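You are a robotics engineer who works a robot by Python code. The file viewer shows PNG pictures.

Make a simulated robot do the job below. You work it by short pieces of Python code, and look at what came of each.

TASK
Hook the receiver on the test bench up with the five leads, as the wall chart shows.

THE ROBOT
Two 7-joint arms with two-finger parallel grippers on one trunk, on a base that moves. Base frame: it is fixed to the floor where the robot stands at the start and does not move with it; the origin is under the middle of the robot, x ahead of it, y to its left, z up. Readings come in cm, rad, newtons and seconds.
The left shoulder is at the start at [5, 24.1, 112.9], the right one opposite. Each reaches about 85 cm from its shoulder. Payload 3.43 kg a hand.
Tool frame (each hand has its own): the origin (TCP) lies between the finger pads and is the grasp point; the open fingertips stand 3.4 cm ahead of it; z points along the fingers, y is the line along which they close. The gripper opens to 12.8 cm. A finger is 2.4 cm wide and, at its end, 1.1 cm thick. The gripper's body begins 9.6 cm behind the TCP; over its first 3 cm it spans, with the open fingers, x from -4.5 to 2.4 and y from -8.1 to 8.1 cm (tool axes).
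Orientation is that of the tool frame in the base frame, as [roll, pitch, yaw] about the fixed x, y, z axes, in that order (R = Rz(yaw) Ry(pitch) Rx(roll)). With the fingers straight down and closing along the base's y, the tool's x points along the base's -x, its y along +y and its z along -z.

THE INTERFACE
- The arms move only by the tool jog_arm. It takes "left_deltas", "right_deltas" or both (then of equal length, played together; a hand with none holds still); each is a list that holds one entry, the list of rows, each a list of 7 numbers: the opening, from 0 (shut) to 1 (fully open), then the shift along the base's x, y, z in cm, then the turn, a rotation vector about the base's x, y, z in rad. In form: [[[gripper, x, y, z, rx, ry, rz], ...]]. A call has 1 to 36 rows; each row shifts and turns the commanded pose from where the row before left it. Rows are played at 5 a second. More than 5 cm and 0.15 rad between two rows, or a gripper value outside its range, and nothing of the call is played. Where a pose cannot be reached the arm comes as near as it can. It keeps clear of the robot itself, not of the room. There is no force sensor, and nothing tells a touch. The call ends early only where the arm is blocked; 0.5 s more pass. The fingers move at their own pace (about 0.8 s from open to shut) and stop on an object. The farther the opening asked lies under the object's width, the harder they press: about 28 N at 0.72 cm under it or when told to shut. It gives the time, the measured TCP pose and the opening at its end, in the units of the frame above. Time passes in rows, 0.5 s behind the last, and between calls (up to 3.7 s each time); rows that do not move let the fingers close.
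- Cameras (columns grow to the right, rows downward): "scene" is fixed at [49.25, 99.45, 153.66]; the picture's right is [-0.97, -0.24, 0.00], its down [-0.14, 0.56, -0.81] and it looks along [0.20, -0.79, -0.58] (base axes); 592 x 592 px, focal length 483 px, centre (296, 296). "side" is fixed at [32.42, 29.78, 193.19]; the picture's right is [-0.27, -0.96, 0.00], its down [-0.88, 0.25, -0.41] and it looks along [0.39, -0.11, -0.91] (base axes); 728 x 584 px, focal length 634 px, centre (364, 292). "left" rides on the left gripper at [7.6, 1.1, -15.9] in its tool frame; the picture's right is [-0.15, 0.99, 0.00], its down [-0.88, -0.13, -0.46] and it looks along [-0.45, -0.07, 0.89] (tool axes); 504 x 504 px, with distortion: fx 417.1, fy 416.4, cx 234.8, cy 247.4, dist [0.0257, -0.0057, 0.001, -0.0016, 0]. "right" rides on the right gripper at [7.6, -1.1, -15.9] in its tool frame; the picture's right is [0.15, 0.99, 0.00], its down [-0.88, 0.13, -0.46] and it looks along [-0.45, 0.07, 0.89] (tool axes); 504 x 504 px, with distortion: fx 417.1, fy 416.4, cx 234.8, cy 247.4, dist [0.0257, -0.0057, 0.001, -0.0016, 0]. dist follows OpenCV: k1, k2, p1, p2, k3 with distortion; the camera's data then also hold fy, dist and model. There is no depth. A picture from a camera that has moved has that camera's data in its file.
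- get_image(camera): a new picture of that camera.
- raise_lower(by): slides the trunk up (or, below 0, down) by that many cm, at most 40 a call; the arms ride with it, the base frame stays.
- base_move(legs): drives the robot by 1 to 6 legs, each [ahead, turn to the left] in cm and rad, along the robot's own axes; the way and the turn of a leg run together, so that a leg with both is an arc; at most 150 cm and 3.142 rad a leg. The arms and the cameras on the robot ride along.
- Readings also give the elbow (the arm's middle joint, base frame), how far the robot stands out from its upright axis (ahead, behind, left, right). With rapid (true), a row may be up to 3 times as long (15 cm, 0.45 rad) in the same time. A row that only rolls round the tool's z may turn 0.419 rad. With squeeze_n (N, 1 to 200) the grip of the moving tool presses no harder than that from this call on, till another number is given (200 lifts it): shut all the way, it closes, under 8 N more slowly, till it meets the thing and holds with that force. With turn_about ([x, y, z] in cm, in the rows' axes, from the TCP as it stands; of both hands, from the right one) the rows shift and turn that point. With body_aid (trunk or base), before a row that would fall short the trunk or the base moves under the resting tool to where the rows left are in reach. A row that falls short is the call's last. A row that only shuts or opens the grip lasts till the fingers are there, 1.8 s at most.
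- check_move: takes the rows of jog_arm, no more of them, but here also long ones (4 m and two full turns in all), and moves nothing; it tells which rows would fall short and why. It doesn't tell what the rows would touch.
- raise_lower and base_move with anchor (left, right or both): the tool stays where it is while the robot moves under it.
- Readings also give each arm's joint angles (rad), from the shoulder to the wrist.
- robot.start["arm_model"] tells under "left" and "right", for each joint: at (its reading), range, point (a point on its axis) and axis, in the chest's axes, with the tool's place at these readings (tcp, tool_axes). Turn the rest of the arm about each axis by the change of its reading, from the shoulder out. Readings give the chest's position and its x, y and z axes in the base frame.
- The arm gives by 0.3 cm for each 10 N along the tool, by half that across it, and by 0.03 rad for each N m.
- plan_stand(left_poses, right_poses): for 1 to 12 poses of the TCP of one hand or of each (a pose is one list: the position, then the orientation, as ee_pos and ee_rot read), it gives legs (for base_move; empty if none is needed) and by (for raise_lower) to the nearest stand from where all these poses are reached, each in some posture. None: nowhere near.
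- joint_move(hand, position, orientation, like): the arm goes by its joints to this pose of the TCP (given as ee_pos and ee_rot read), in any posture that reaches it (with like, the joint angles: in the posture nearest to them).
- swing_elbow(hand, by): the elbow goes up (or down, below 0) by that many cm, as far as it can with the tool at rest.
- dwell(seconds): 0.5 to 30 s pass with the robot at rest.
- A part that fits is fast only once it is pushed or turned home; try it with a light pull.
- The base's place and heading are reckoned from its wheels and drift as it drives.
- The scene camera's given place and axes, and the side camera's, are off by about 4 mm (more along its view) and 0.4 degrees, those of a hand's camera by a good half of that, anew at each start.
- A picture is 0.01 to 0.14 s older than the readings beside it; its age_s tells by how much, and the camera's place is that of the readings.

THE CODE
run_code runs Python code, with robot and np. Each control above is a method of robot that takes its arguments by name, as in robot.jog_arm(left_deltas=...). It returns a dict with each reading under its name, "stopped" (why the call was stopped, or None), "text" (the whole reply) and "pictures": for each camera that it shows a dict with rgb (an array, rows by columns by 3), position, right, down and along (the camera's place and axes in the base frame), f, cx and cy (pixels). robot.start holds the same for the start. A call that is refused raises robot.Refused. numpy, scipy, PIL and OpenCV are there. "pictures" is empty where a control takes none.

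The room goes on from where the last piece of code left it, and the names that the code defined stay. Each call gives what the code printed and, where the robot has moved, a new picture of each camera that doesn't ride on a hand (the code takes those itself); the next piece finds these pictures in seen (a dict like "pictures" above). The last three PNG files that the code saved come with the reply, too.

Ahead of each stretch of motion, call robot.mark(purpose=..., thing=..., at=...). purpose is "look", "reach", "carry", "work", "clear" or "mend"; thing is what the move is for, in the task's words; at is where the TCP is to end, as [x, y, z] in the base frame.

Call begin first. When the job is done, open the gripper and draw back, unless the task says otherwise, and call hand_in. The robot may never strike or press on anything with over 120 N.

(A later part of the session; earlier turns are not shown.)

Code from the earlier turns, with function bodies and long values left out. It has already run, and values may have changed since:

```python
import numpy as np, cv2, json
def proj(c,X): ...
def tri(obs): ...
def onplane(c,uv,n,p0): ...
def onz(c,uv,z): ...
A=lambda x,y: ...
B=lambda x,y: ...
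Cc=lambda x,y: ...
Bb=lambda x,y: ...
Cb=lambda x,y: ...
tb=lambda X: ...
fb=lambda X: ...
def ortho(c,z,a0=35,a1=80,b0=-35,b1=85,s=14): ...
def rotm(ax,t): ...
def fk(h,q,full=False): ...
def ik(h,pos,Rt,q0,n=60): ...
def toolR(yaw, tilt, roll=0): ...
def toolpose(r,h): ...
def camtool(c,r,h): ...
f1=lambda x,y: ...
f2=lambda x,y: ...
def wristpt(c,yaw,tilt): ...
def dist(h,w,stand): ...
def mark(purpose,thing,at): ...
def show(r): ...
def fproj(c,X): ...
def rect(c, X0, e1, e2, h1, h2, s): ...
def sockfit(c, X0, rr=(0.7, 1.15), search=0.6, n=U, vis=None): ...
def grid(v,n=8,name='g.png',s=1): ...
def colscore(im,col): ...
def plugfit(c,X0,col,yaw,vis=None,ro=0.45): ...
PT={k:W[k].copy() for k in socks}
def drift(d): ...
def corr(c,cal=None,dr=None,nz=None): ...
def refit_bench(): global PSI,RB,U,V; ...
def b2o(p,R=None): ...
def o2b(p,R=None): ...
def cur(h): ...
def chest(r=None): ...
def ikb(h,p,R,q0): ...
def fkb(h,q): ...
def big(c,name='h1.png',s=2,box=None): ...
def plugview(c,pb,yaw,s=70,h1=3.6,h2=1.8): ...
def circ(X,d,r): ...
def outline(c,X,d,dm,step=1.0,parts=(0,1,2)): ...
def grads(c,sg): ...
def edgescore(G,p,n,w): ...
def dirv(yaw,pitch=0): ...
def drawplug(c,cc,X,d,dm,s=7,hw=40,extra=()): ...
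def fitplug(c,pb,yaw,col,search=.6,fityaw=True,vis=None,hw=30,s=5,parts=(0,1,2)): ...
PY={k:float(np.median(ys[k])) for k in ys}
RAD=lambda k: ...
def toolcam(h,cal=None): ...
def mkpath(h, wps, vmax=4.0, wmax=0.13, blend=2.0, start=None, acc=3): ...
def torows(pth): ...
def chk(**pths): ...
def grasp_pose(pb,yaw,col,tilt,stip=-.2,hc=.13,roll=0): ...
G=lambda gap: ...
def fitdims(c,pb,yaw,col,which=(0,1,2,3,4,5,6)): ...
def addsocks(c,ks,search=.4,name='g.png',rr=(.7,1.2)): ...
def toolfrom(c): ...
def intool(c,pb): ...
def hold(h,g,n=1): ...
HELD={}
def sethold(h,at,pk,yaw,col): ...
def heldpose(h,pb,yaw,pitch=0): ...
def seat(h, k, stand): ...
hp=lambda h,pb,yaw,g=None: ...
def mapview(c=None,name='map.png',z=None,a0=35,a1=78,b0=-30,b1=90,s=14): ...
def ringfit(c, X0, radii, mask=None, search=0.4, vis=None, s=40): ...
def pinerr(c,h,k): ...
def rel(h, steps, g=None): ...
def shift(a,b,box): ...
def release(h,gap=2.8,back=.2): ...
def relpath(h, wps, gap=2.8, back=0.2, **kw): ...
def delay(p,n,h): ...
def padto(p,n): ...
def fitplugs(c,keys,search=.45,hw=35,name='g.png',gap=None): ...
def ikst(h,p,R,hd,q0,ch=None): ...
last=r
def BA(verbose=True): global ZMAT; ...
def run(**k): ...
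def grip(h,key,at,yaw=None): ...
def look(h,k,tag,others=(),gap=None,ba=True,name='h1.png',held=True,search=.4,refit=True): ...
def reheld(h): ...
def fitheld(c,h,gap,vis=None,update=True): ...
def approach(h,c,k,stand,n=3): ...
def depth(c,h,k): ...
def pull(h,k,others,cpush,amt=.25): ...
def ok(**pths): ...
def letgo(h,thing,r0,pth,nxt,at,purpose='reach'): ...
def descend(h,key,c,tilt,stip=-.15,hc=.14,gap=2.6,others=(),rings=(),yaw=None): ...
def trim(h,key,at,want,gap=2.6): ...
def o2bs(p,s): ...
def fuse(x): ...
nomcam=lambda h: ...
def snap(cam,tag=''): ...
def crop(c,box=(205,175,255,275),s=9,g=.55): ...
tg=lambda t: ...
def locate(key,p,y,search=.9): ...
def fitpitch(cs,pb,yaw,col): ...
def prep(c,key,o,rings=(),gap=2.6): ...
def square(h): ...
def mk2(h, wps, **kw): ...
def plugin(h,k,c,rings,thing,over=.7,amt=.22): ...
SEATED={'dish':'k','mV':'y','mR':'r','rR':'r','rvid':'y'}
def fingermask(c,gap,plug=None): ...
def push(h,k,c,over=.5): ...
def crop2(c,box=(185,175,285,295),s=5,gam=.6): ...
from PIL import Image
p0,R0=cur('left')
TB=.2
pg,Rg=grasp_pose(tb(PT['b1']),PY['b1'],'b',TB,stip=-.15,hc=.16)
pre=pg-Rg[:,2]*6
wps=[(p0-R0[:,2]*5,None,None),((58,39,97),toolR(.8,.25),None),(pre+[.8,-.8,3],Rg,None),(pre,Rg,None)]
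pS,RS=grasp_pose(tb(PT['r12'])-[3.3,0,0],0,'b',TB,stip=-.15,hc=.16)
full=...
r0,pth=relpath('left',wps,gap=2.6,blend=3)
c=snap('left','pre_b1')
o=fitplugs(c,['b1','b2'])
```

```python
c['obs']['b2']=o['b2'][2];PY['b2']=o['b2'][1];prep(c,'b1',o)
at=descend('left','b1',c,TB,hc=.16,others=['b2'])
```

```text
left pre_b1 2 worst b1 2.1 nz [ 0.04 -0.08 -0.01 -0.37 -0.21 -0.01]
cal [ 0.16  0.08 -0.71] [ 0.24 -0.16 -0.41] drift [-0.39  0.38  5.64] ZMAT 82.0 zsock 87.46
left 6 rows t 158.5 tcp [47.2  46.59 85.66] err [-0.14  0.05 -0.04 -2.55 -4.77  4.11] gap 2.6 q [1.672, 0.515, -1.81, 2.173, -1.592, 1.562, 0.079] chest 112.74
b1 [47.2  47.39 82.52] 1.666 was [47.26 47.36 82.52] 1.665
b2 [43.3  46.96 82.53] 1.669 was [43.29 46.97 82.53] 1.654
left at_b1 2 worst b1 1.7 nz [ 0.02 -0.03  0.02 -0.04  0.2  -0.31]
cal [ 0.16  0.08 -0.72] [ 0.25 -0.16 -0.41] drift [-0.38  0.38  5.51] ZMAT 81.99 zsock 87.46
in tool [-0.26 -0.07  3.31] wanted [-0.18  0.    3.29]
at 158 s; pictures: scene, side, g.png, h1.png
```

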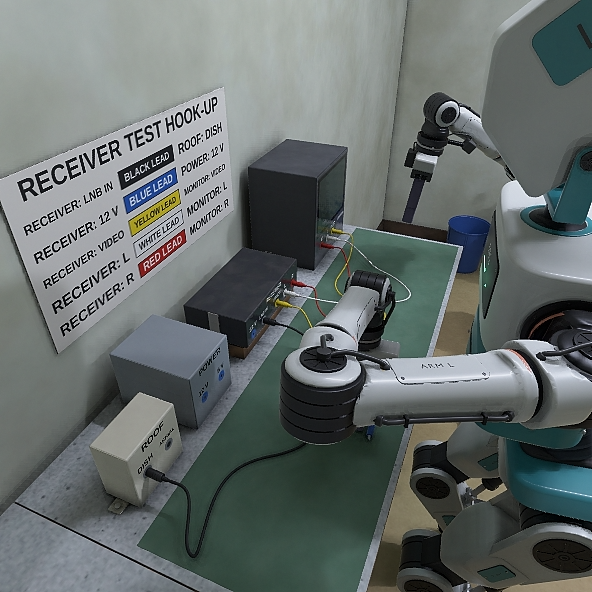

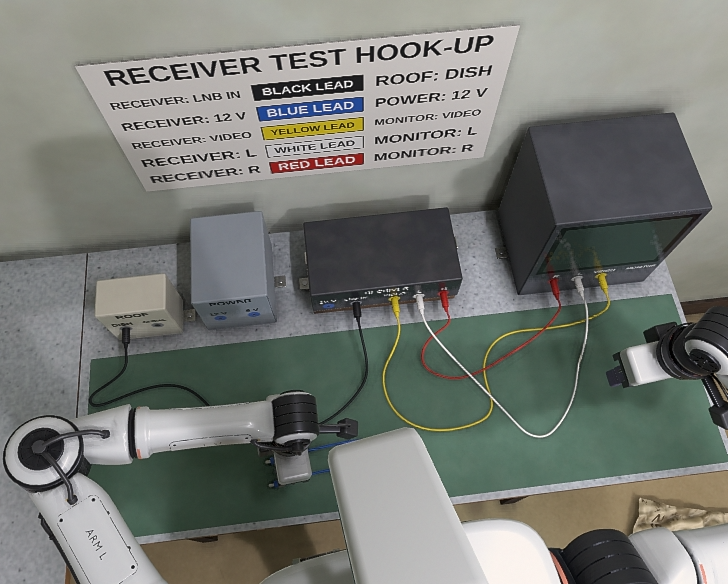

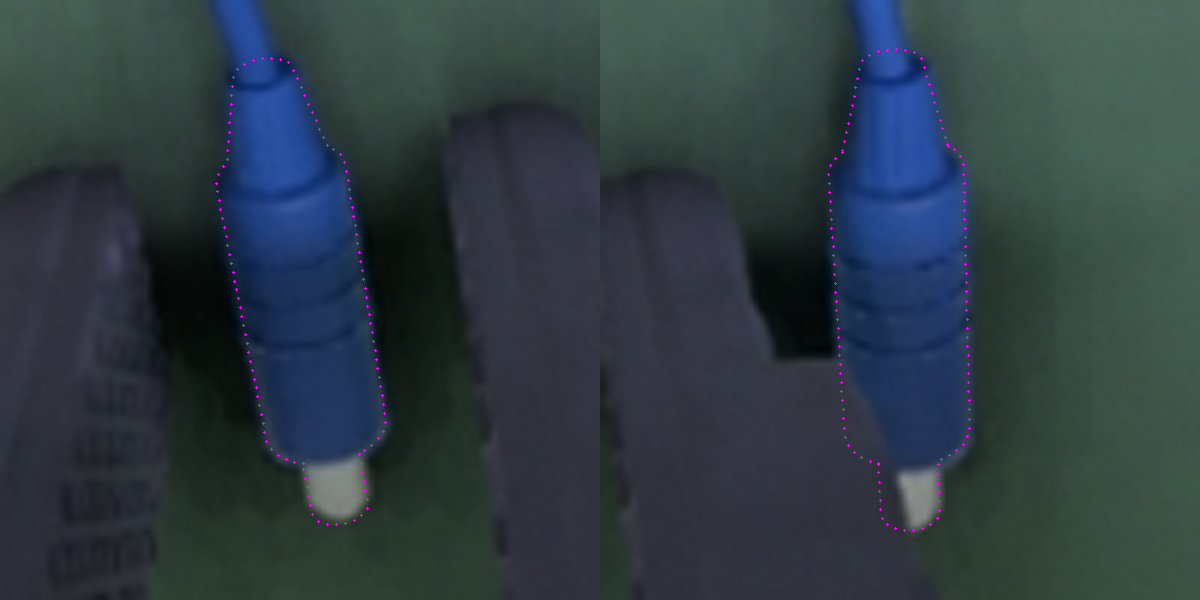

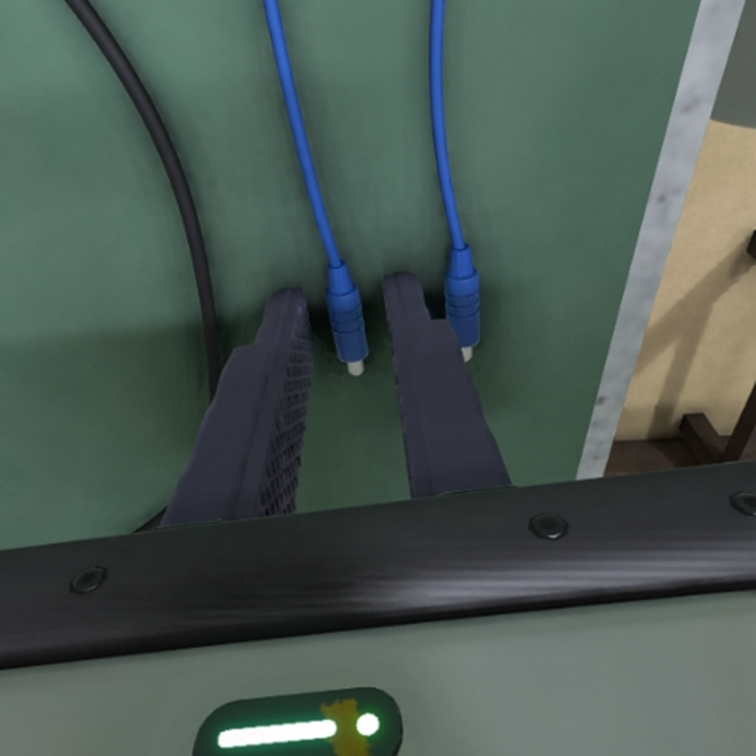

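```python
grip('left','b1',at);square('left');print(HELD['left']['pc'],HELD['left']['d'],last['left_finger_gap'])
pk=tb(PT['b1']);sk=seat('left','r12',1.1)
wl=[hp('left',pk+[.3,-.3,4.5],PY['b1']),hp('left',(56,40,90.5),.7),hp('left',(sk[0]-2,sk[1]+.2,88.8),0),hp('left',sk,0)]
pl=mk2('left',wl,vmax=4,blend=2.5)
if ok(left=pl) and .8<last['left_finger_gap']<1.15:
    mark('carry','blue lead',b2o(pl[1][-1][0]));run(left=pl)
    c=look('left','r12','pre_r12',['r12','rlnb'],search=.5)
else: chk(left=pl)
```

```text
left 1 rows t 159.2 tcp [47.22 46.6  85.65] err None gap 0.95 q [1.67, 0.518, -1.808, 2.168, -1.585, 1.56, 0.068] chest 112.74
held [-0.26  0.    3.31] [-0.98  0.    0.2 ] tilt 0.196
held shift [-0.   -0.   -0.03] pc [-0.26 -0.    3.31] d [-0.98 -0.01  0.2 ]
[-0.26  0.02  3.31] [-0.98  0.    0.2 ] 0.95
left 18 rows t 163.1 tcp [68.13 36.19 90.73] err [-0.05  0.15  0.07  3.53 -3.58  6.65] gap 0.95 q [1.663, 0.199, -1.663, 1.431, -1.655, 1.429, -1.995] chest 112.77
held shift [ 0.02 -0.02  0.02] pc [-0.28 -0.    3.31] d [-0.98  0.01  0.2 ]
r12 ring off [ 0.01 -0.03] [239.8  261.61]
rlnb ring off [ 0.   -0.01] [152.74 273.18]
left pre_r12 2 worst r12 0.4 nz [ 0.01 -0.01  0.    0.13 -0.06 -0.17]
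cal [ 0.16  0.08 -0.72] [ 0.25 -0.16 -0.41] drift [-0.38  0.38  5.47] ZMAT 81.99 zsock 87.46
pin tip minus socket [-1.09  0.07  0.06] axis yaw,pitch [0. 0.]
at 163 s; pictures: scene, side, g0.png, g.png, h1.png
```

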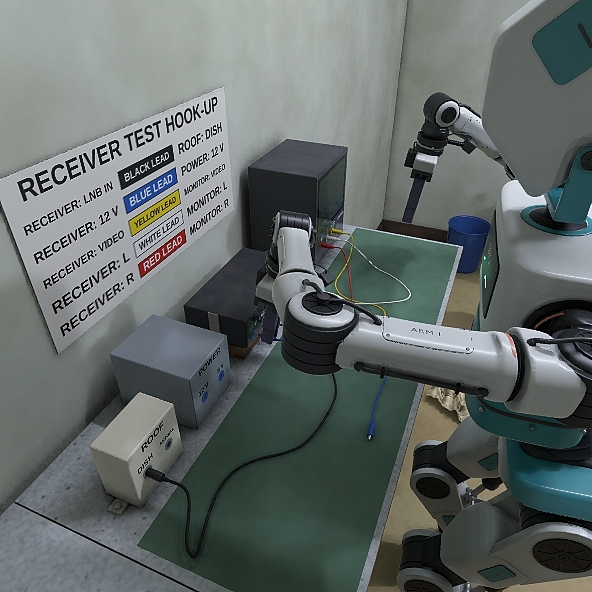

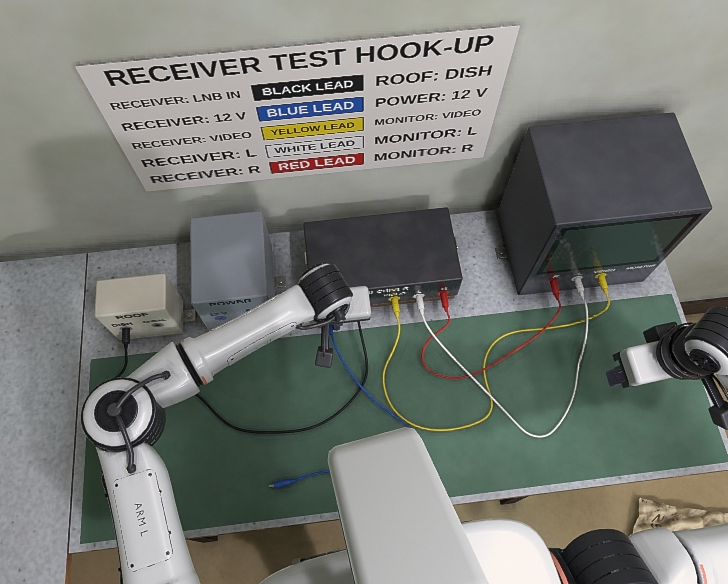

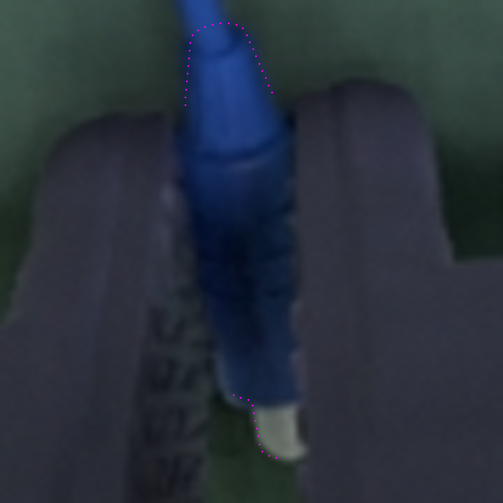

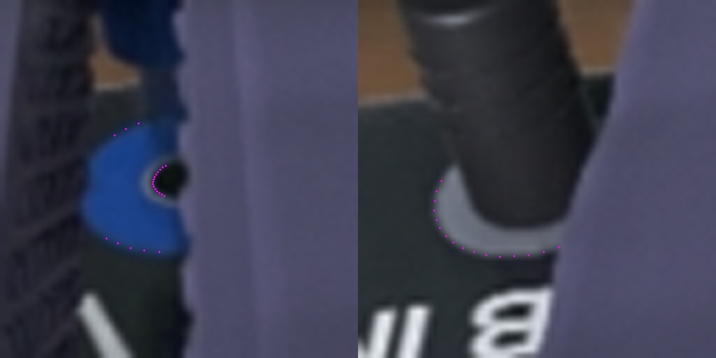

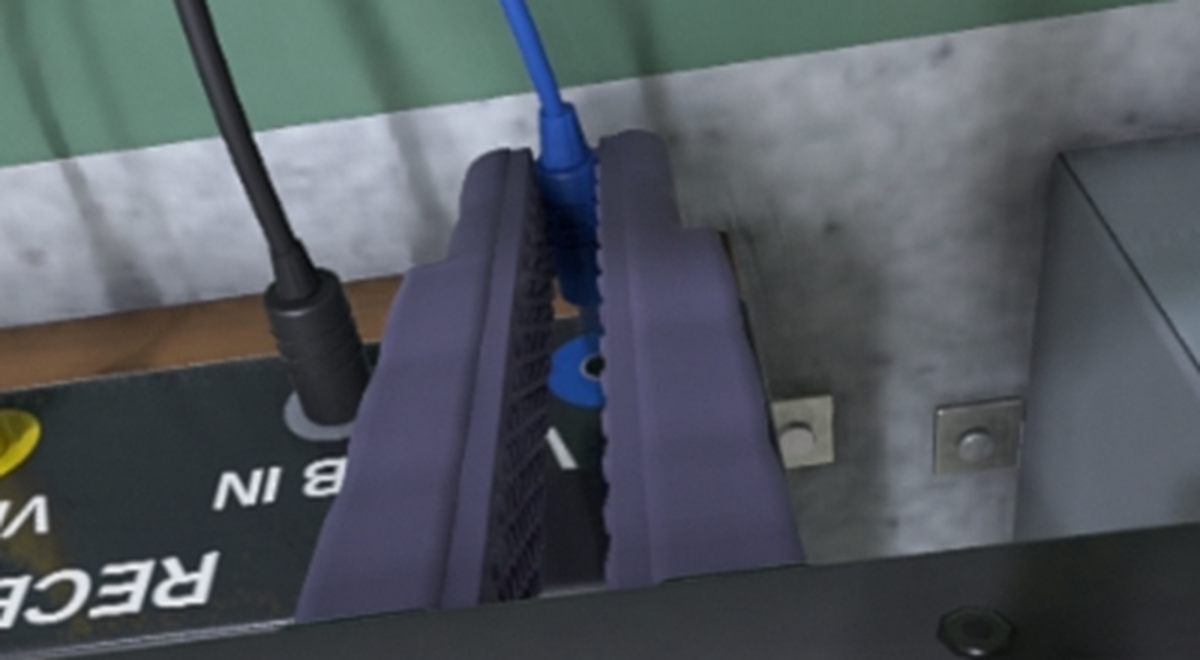

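```python
cpush=plugin('left','r12',c,['rlnb','rvid'],'blue lead',over=.75,amt=.22)
```

```text
left 11 rows t 165.4 tcp [70.3  35.97 90.64] err None gap 0.95 q [1.653, 0.145, -1.66, 1.286, -1.63, 1.44, -2.096] chest 112.72
rlnb ring off [-0.02  0.04] [144.11 248.46]
rvid ring off [-0.01  0.02] [ 18.23 266.53]
left in_r12 2 worst rlnb 0.4 nz [-0.01  0.03 -0.01 -0.12  0.07  0.11]
cal [ 0.16  0.08 -0.72] [ 0.25 -0.16 -0.41] drift [-0.38  0.38  5.5 ] ZMAT 81.99 zsock 87.46
pin tip minus socket [ 0.9  -0.   -0.09] axis yaw,pitch [-0.   -0.02]
depth 0.87
depth pressed 0.87 of 0.92 back 1.02
left 3 rows t 166.1 tcp [70.11 36.07 90.53] err None gap 0.95 q [1.655, 0.168, -1.662, 1.333, -1.651, 1.422, -2.065] chest 112.73
held shift [-0.03 -0.05 -0.02] pc [-0.23 -0.03  3.3 ] d [-0.98 -0.01  0.2 ]
rlnb ring off [-0.07 -0.06] [144.18 248.22]
rvid ring off [-0.08 -0.07] [ 18.74 265.63]
left pull_r12 2 worst rlnb 0.5 nz [ 0.03  0.05  0.03 -0.3  -0.03  0.26]
cal [ 0.17  0.08 -0.72] [ 0.25 -0.17 -0.41] drift [-0.38  0.38  5.53] ZMAT 81.99 zsock 87.46
pin tip minus socket [ 0.91 -0.02 -0.1 ] axis yaw,pitch [-0.    0.01]
depth pulled 0.84 px [array([ 0.07, -0.24]), array([ 0.51, -0.9 ])]
tilts [0.1998, 0.1787, 0.2012]
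at 166 s; pictures: scene, side, h1.png, g.png
```

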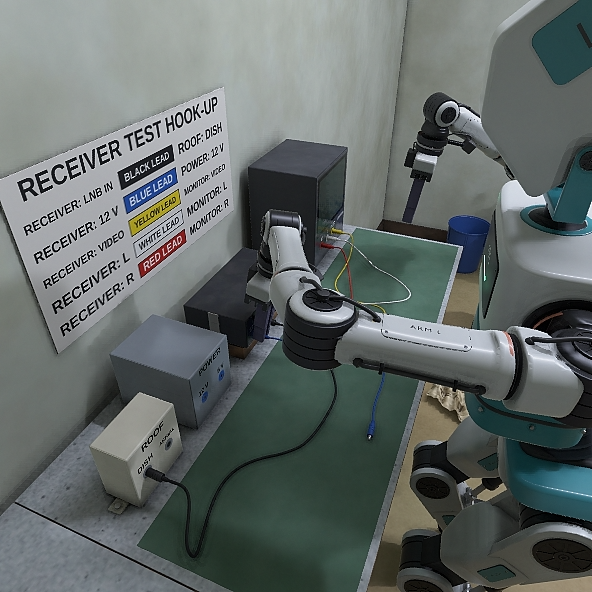

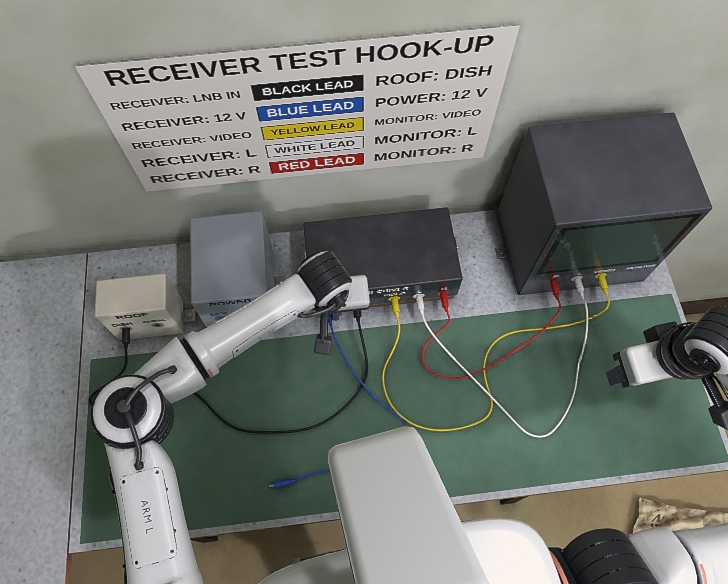

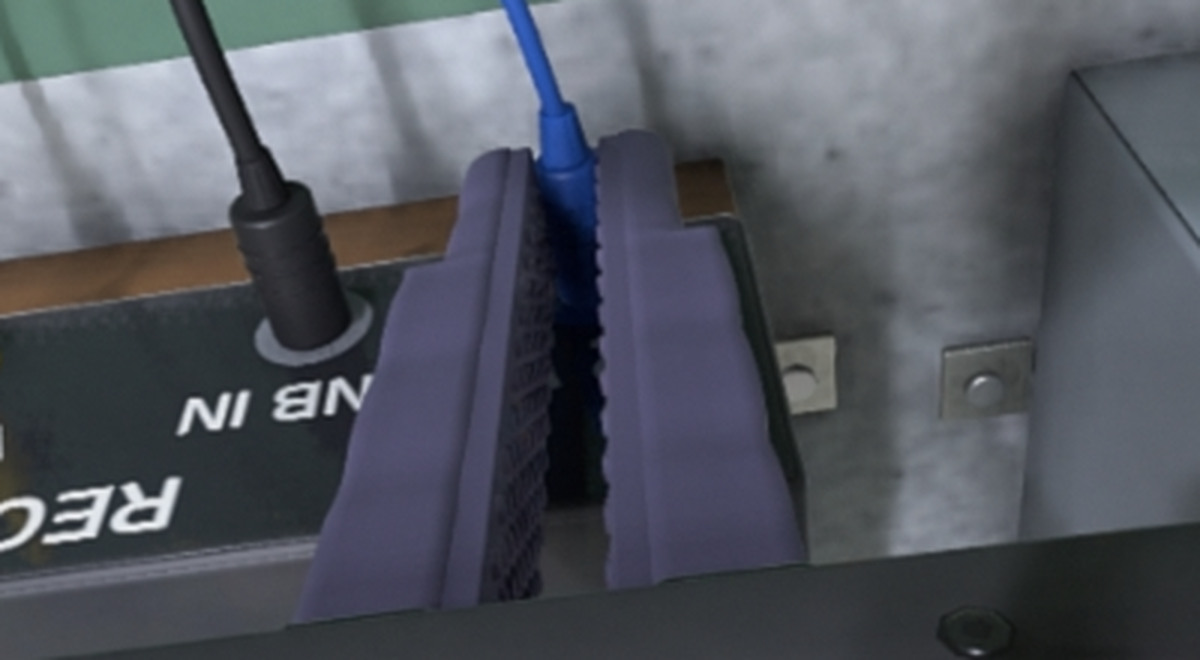

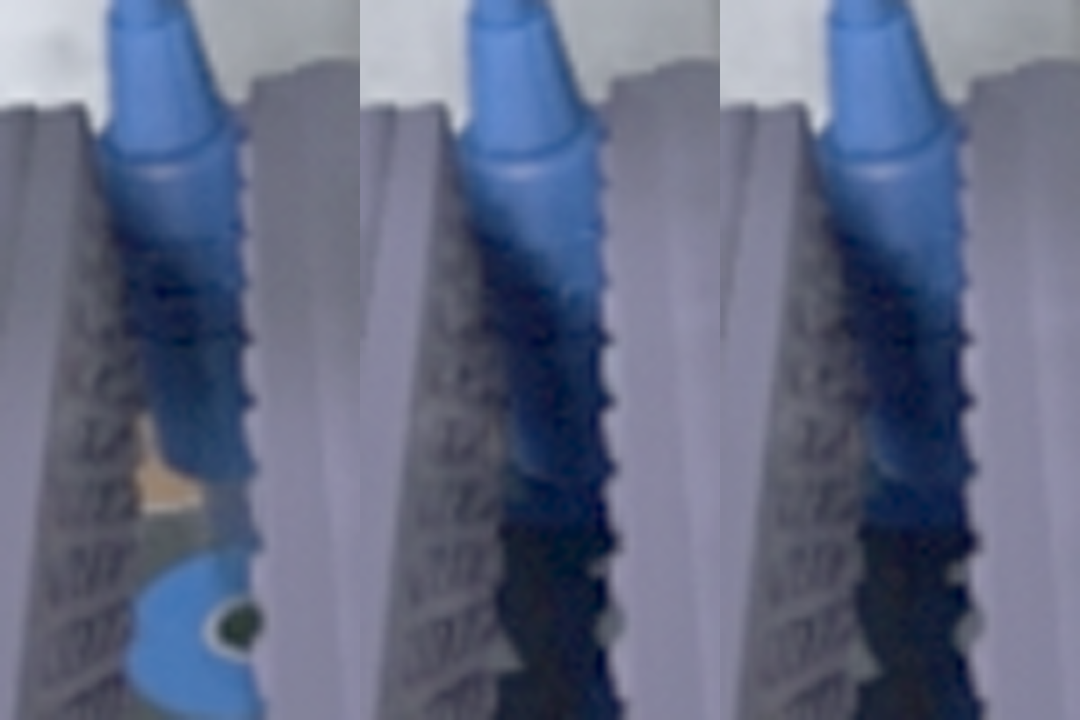

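```python
SEATED['r12']='b'
locate('b2n',(43.3,46.95),1.66)
p0,R0=cur('left')
pg,Rg=grasp_pose(tb(PT['b2n']),PY['b2n'],'b',TB,stip=-.15,hc=.16);pre=pg-Rg[:,2]*6
wps=[(p0-R0[:,2]*5,None,None),((56,41,96.5),toolR(.8,TB),None),(pre+[.8,-.6,2.5],Rg,None),(pre,Rg,None)]
r0,pth=relpath('left',wps+[(pg,Rg,None)],gap=2.6,blend=3);print(len(pth[1]));chk(left=pth)
pS,RS=grasp_pose(tb(PT['p12'])-[3.3,0,0],0,'b',TB,stip=-.15,hc=.16)
full=mkpath('left',wps+[(pg,Rg,None),(pg+[.5,0,5],None,None),((56,52,94),toolR(.7,TB),None),(pS,RS,None),(pS+[2.5,0,0],None,None)],vmax=6,wmax=.2,blend=1);print(len(full[1]));chk(left=full)
sc=snap('scene');big(sc,'sc.png',4,(170,300,420,470))
mapview(snap('side'),b0=10,b1=85,a0=35,s=14)
```

```text
b2n [43.25 47.04 82.53] 1.6725551774762144
19
every row is in reach
23
every row is in reach
at 166 s; pictures: scene, side, g.png, sc.png, map.png
```

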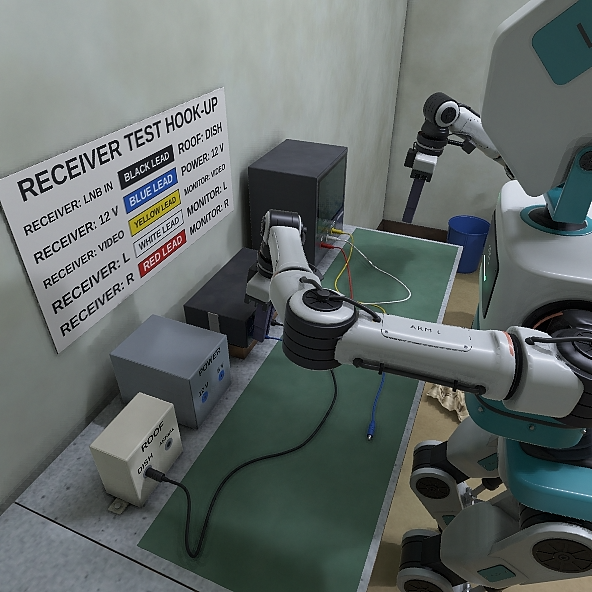

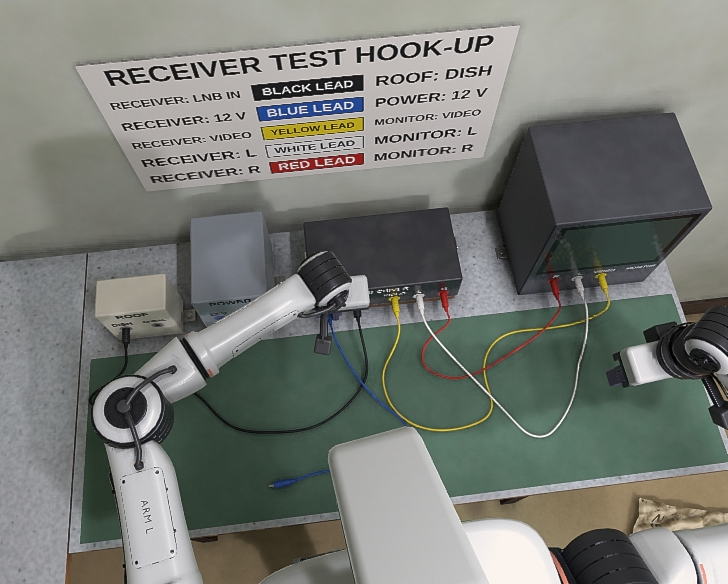

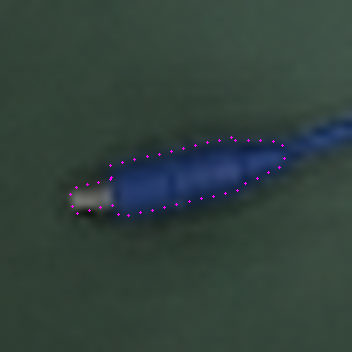

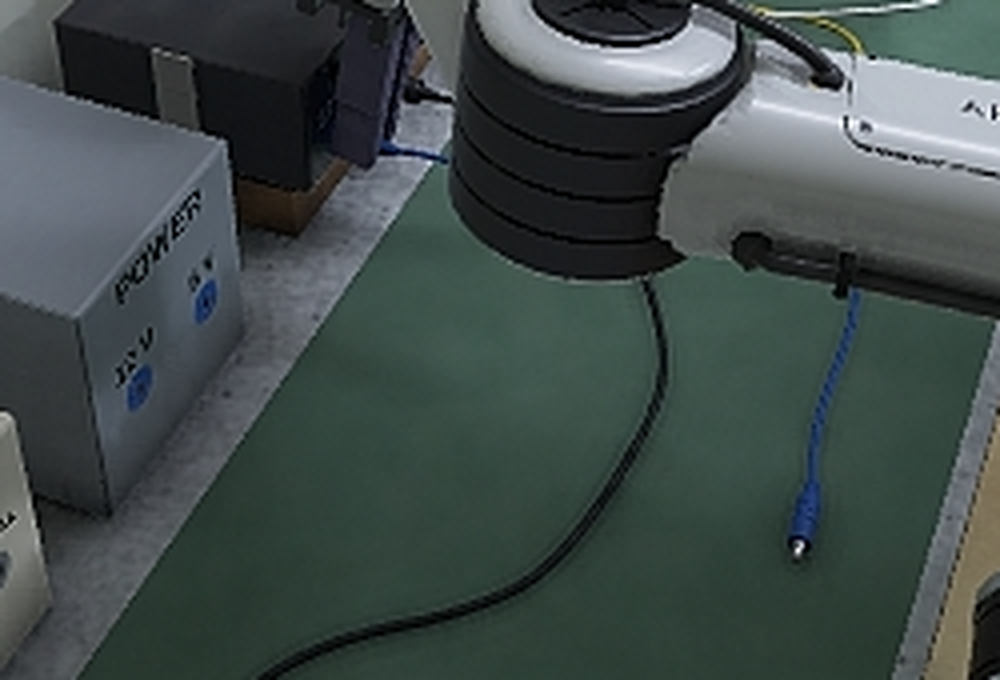

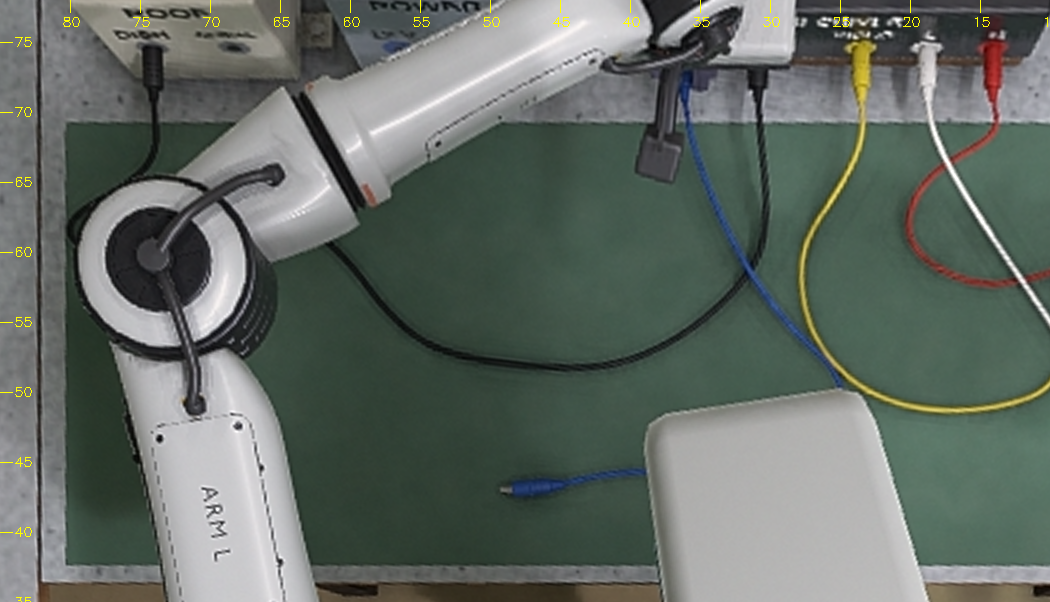

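```python
r0,pth=relpath('left',wps,gap=2.6,blend=3)
letgo('left','blue lead',r0,pth,'blue lead',pg);HELD['left']=None
c=snap('left','pre_b2');o=fitplugs(c,['b2n']);big(c,'h1.png',1.8)
```

```text
left 17 rows t 171.0 tcp [43.49 45.16 91.74] err [ 0.03  0.13  0.14 -6.23  1.92 -0.89] gap 2.55 q [1.817, 0.482, -1.712, 2.274, -1.381, 1.6, 0.192] chest 112.71
b2n [43.22 47.06 82.53] 1.662 was [43.25 47.04 82.53] 1.673
at 171 s; pictures: scene, side, g0.png, g.png, h1.png
```

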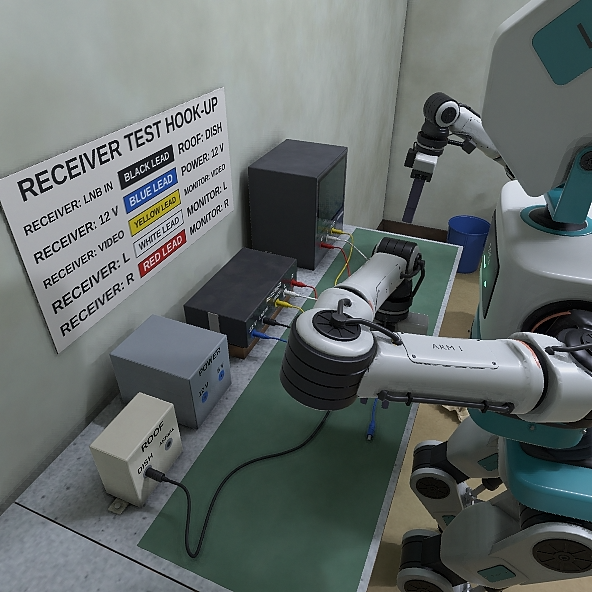

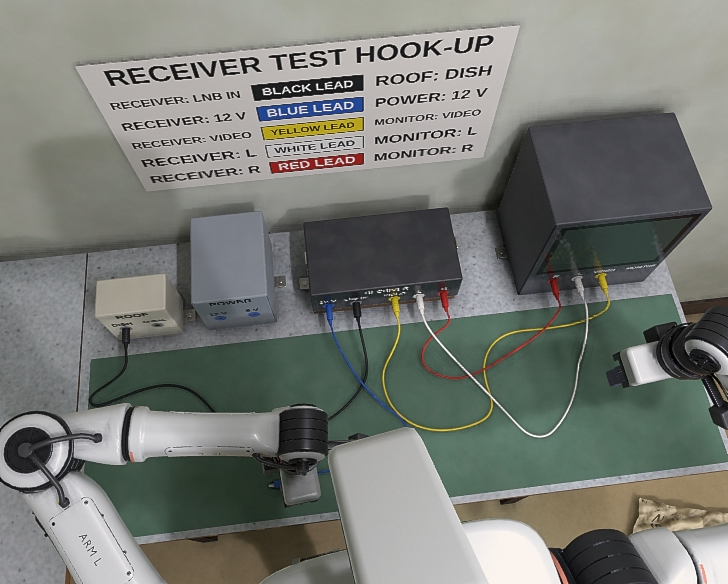

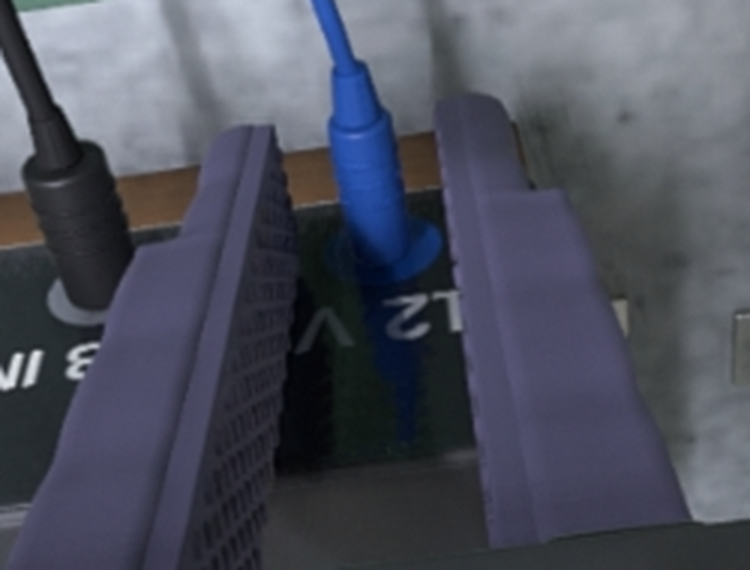

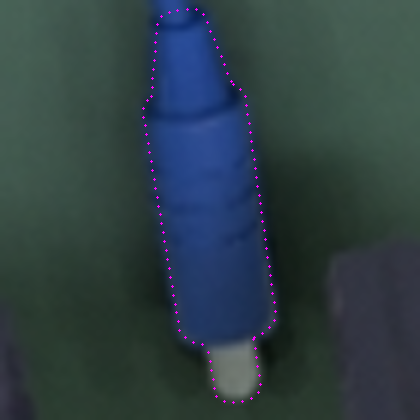

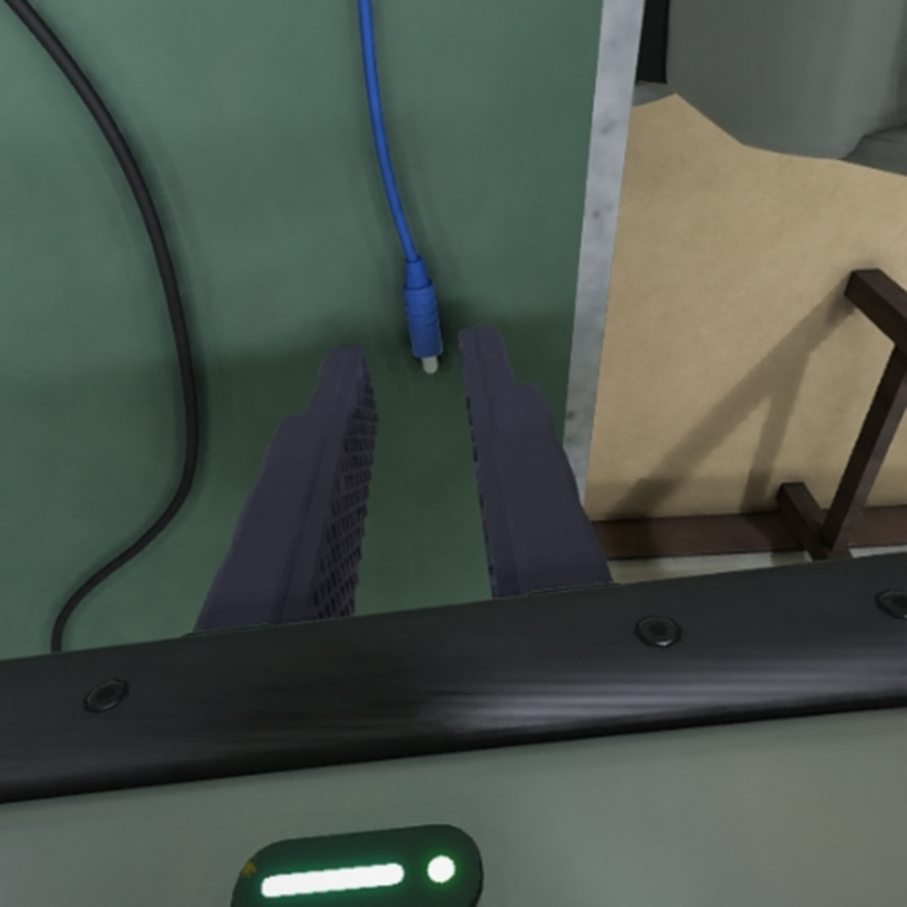

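```python
prep(c,'b2n',o)
at=descend('left','b2n',c,TB,hc=.16)
```

```text
left pre_b2 1 worst b2n 0.0 nz [-0. -0. -0. -0.  0.  0.]
cal [ 0.17  0.08 -0.72] [ 0.25 -0.17 -0.41] drift [-0.38  0.38  5.53] ZMAT 81.99 zsock 87.46
left 6 rows t 172.5 tcp [43.3  46.21 85.76] err [ 0.01 -0.02  0.04  3.29  7.78  6.95] gap 2.55 q [1.716, 0.494, -1.857, 2.29, -1.567, 1.52, 0.204] chest 112.71
b2n [43.21 46.98 82.53] 1.658 was [43.22 47.06 82.53] 1.662
left at_b2n 1 worst b2n 0.2 nz [ 0.01  0.02  0.02  0.06 -0.02 -0.  ]
cal [ 0.17  0.08 -0.72] [ 0.25 -0.16 -0.41] drift [-0.38  0.38  5.57] ZMAT 81.99 zsock 87.46
in tool [-0.13  0.05  3.26] wanted [-0.18 -0.    3.29]
at 172 s; pictures: scene, side, g.png, h1.png
```

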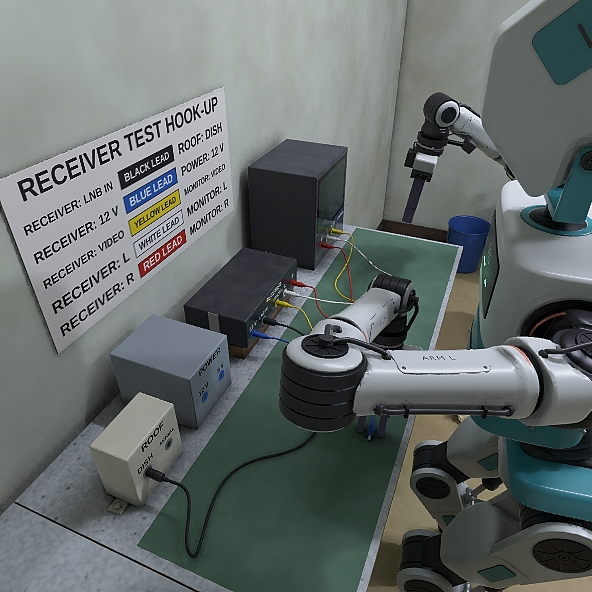

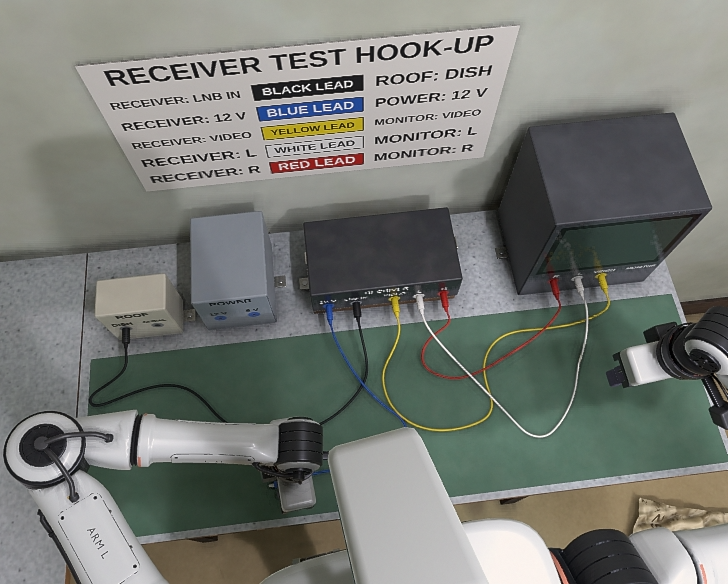

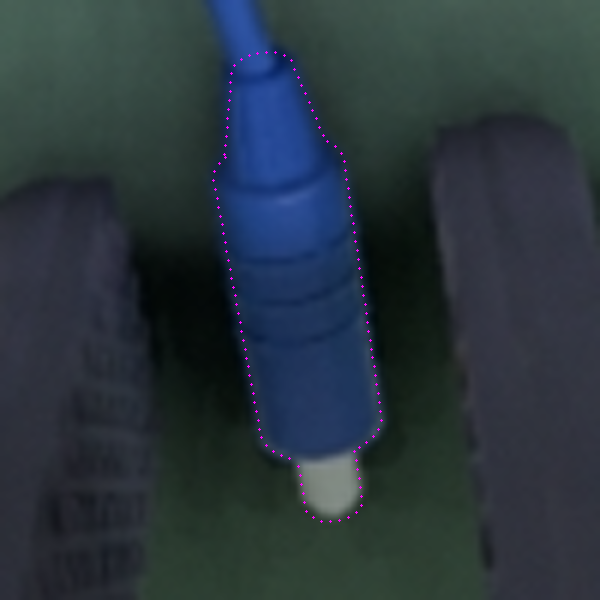

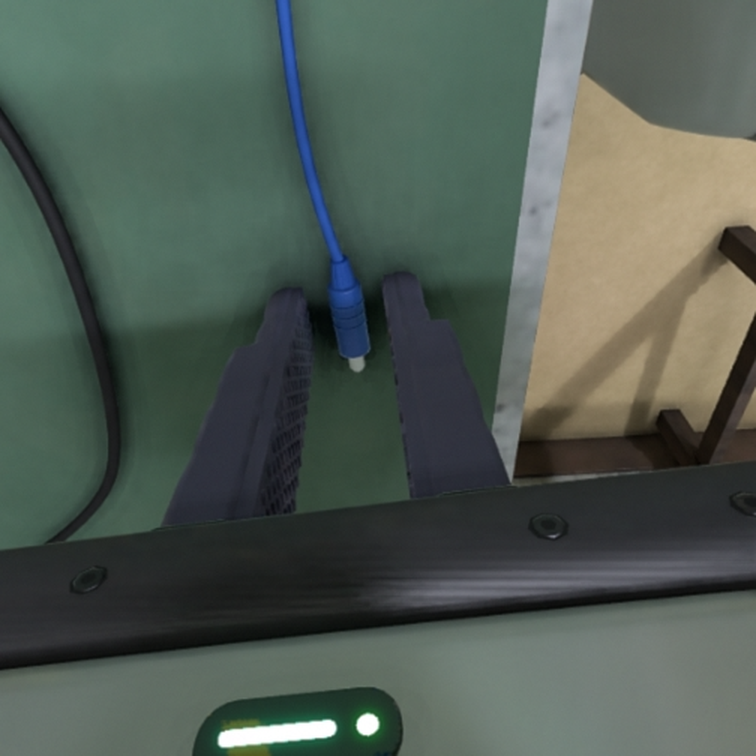

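```python
grip('left','b2n',at);square('left');print(HELD['left']['pc'],HELD['left']['d'],last['left_finger_gap'])
pk=tb(PT['b2n']);sk=seat('left','p12',1.1)
wl=[hp('left',pk+[.4,0,4.5],PY['b2n']),hp('left',(55,52,90.5),.75),hp('left',(sk[0]-2,sk[1]-.1,88.6),0),hp('left',sk,0)]
pl=mk2('left',wl,vmax=4,blend=2.5)
if ok(left=pl) and .8<last['left_finger_gap']<1.15:
    mark('carry','blue lead',b2o(pl[1][-1][0]));run(left=pl)
    c=look('left','p12','pre_p12',['p12','p5'],search=.5)
else: chk(left=pl)
```

```text
left 1 rows t 173.2 tcp [43.27 46.2  85.74] err None gap 0.95 q [1.717, 0.49, -1.859, 2.295, -1.574, 1.522, 0.206] chest 112.71
held [-0.13  0.    3.26] [-0.98  0.    0.2 ] tilt 0.204
held shift [-0.07  0.   -0.04] pc [-0.06  0.    3.24] d [-0.98 -0.02  0.2 ]
[-0.06  0.02  3.24] [-0.98  0.    0.2 ] 0.95
left 18 rows t 177.0 tcp [68.32 55.44 90.69] err [-0.06 -0.08  0.07 -5.48 -4.81 -5.17] gap 0.95 q [1.7, 0.709, -1.728, 1.637, -1.628, 1.344, -2.307] chest 113.08
held shift [0.05 0.02 0.04] pc [-0.11  0.04  3.25] d [-0.98  0.01  0.2 ]
p12 ring off [0.08 0.17] [245.93 261.01]
p5 ring off [0.04 0.14] [141.34 274.43]
left pre_p12 2 worst p12 0.6 nz [-0.05 -0.03 -0.08 -0.05  0.26  0.05]
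cal [ 0.17  0.08 -0.71] [ 0.25 -0.16 -0.41] drift [-0.39  0.38  5.69] ZMAT 81.99 zsock 87.46
pin tip minus socket [-1.25 -0.27  0.01] axis yaw,pitch [-0.01  0.  ]
at 177 s; pictures: scene, side, g0.png, g.png, h1.png
```

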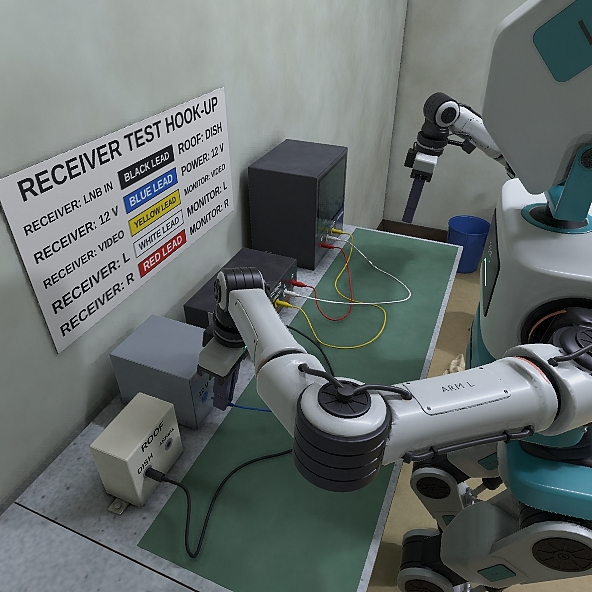

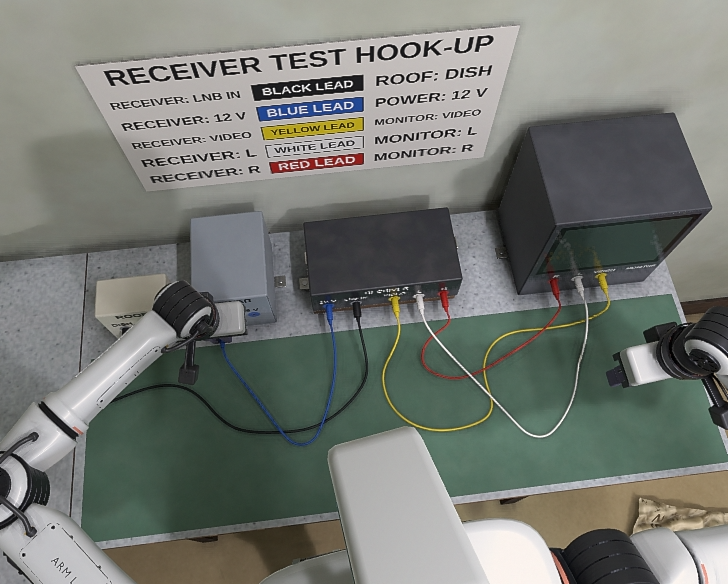

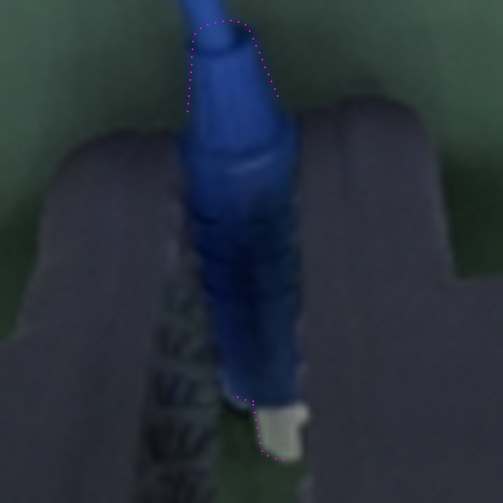

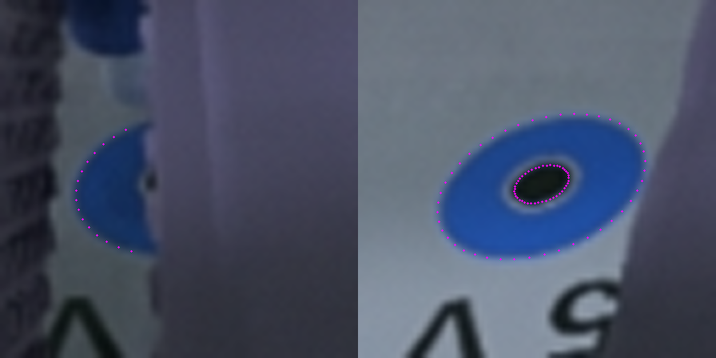

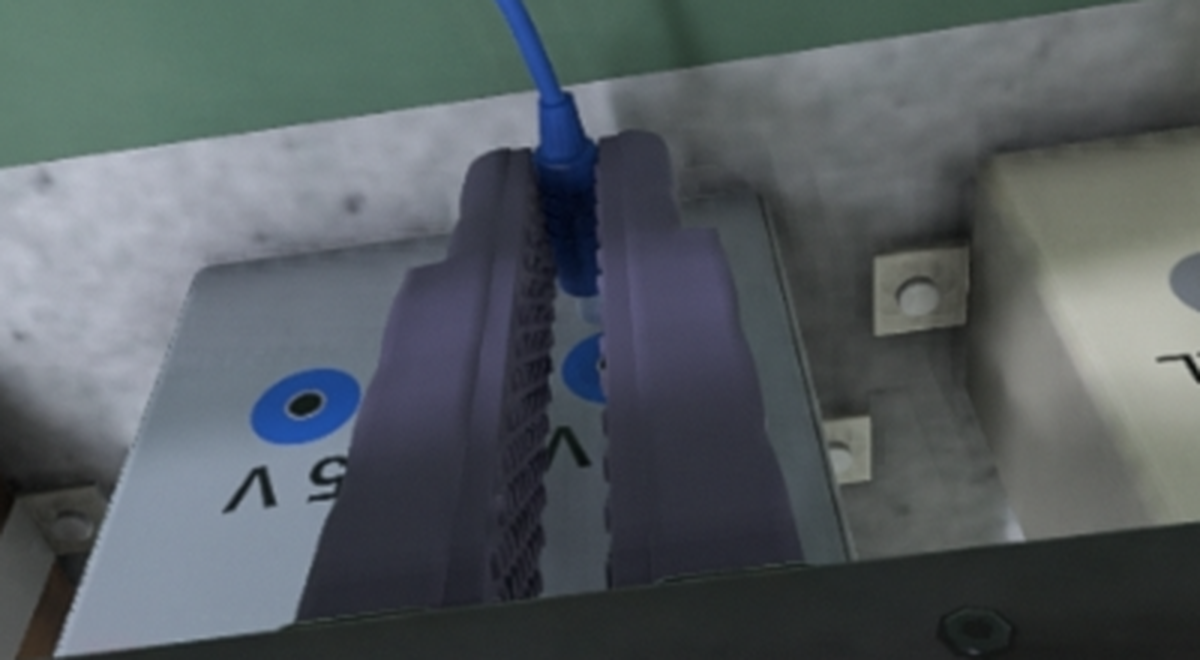

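```python
cpush=plugin('left','p12',c,['p5'],'blue lead',over=.8,amt=.22)
```

```text
left 11 rows t 179.3 tcp [70.45 55.47 90.69] err None gap 0.95 q [1.684, 0.642, -1.719, 1.492, -1.599, 1.36, -2.388] chest 113.07
p5 ring off [-0.01 -0.01] [125.   247.25]
left in_p12 1 worst p5 0.0 nz [ 0.    0.01  0.    0.01 -0.01  0.02]
cal [ 0.17  0.08 -0.71] [ 0.24 -0.16 -0.41] drift [-0.39  0.38  5.68] ZMAT 81.99 zsock 87.46
pin tip minus socket [ 0.9  -0.01 -0.09] axis yaw,pitch [-0.01 -0.02]
depth 0.87
depth pressed 0.87 of 0.92 back 1.07
left 3 rows t 180.0 tcp [70.35 55.55 90.56] err None gap 0.95 q [1.686, 0.667, -1.719, 1.538, -1.62, 1.342, -2.365] chest 113.1
held shift [ 0.   -0.    0.02] pc [-0.06  0.01  3.24] d [-0.98  0.01  0.2 ]
p5 ring off [0.04 0.04] [125.12 247.28]
left pull_p12 1 worst p5 0.1 nz [-0.02 -0.02 -0.01 -0.02  0.06 -0.1 ]
cal [ 0.16  0.08 -0.71] [ 0.24 -0.16 -0.41] drift [-0.39  0.37  5.7 ] ZMAT 81.99 zsock 87.46
pin tip minus socket [ 0.87  0.   -0.05] axis yaw,pitch [-0.01  0.01]
depth pulled 0.83 px [array([0.12, 0.04])]
tilts [0.2084, 0.1869, 0.2089]
at 180 s; pictures: scene, side, h1.png, g.png
```

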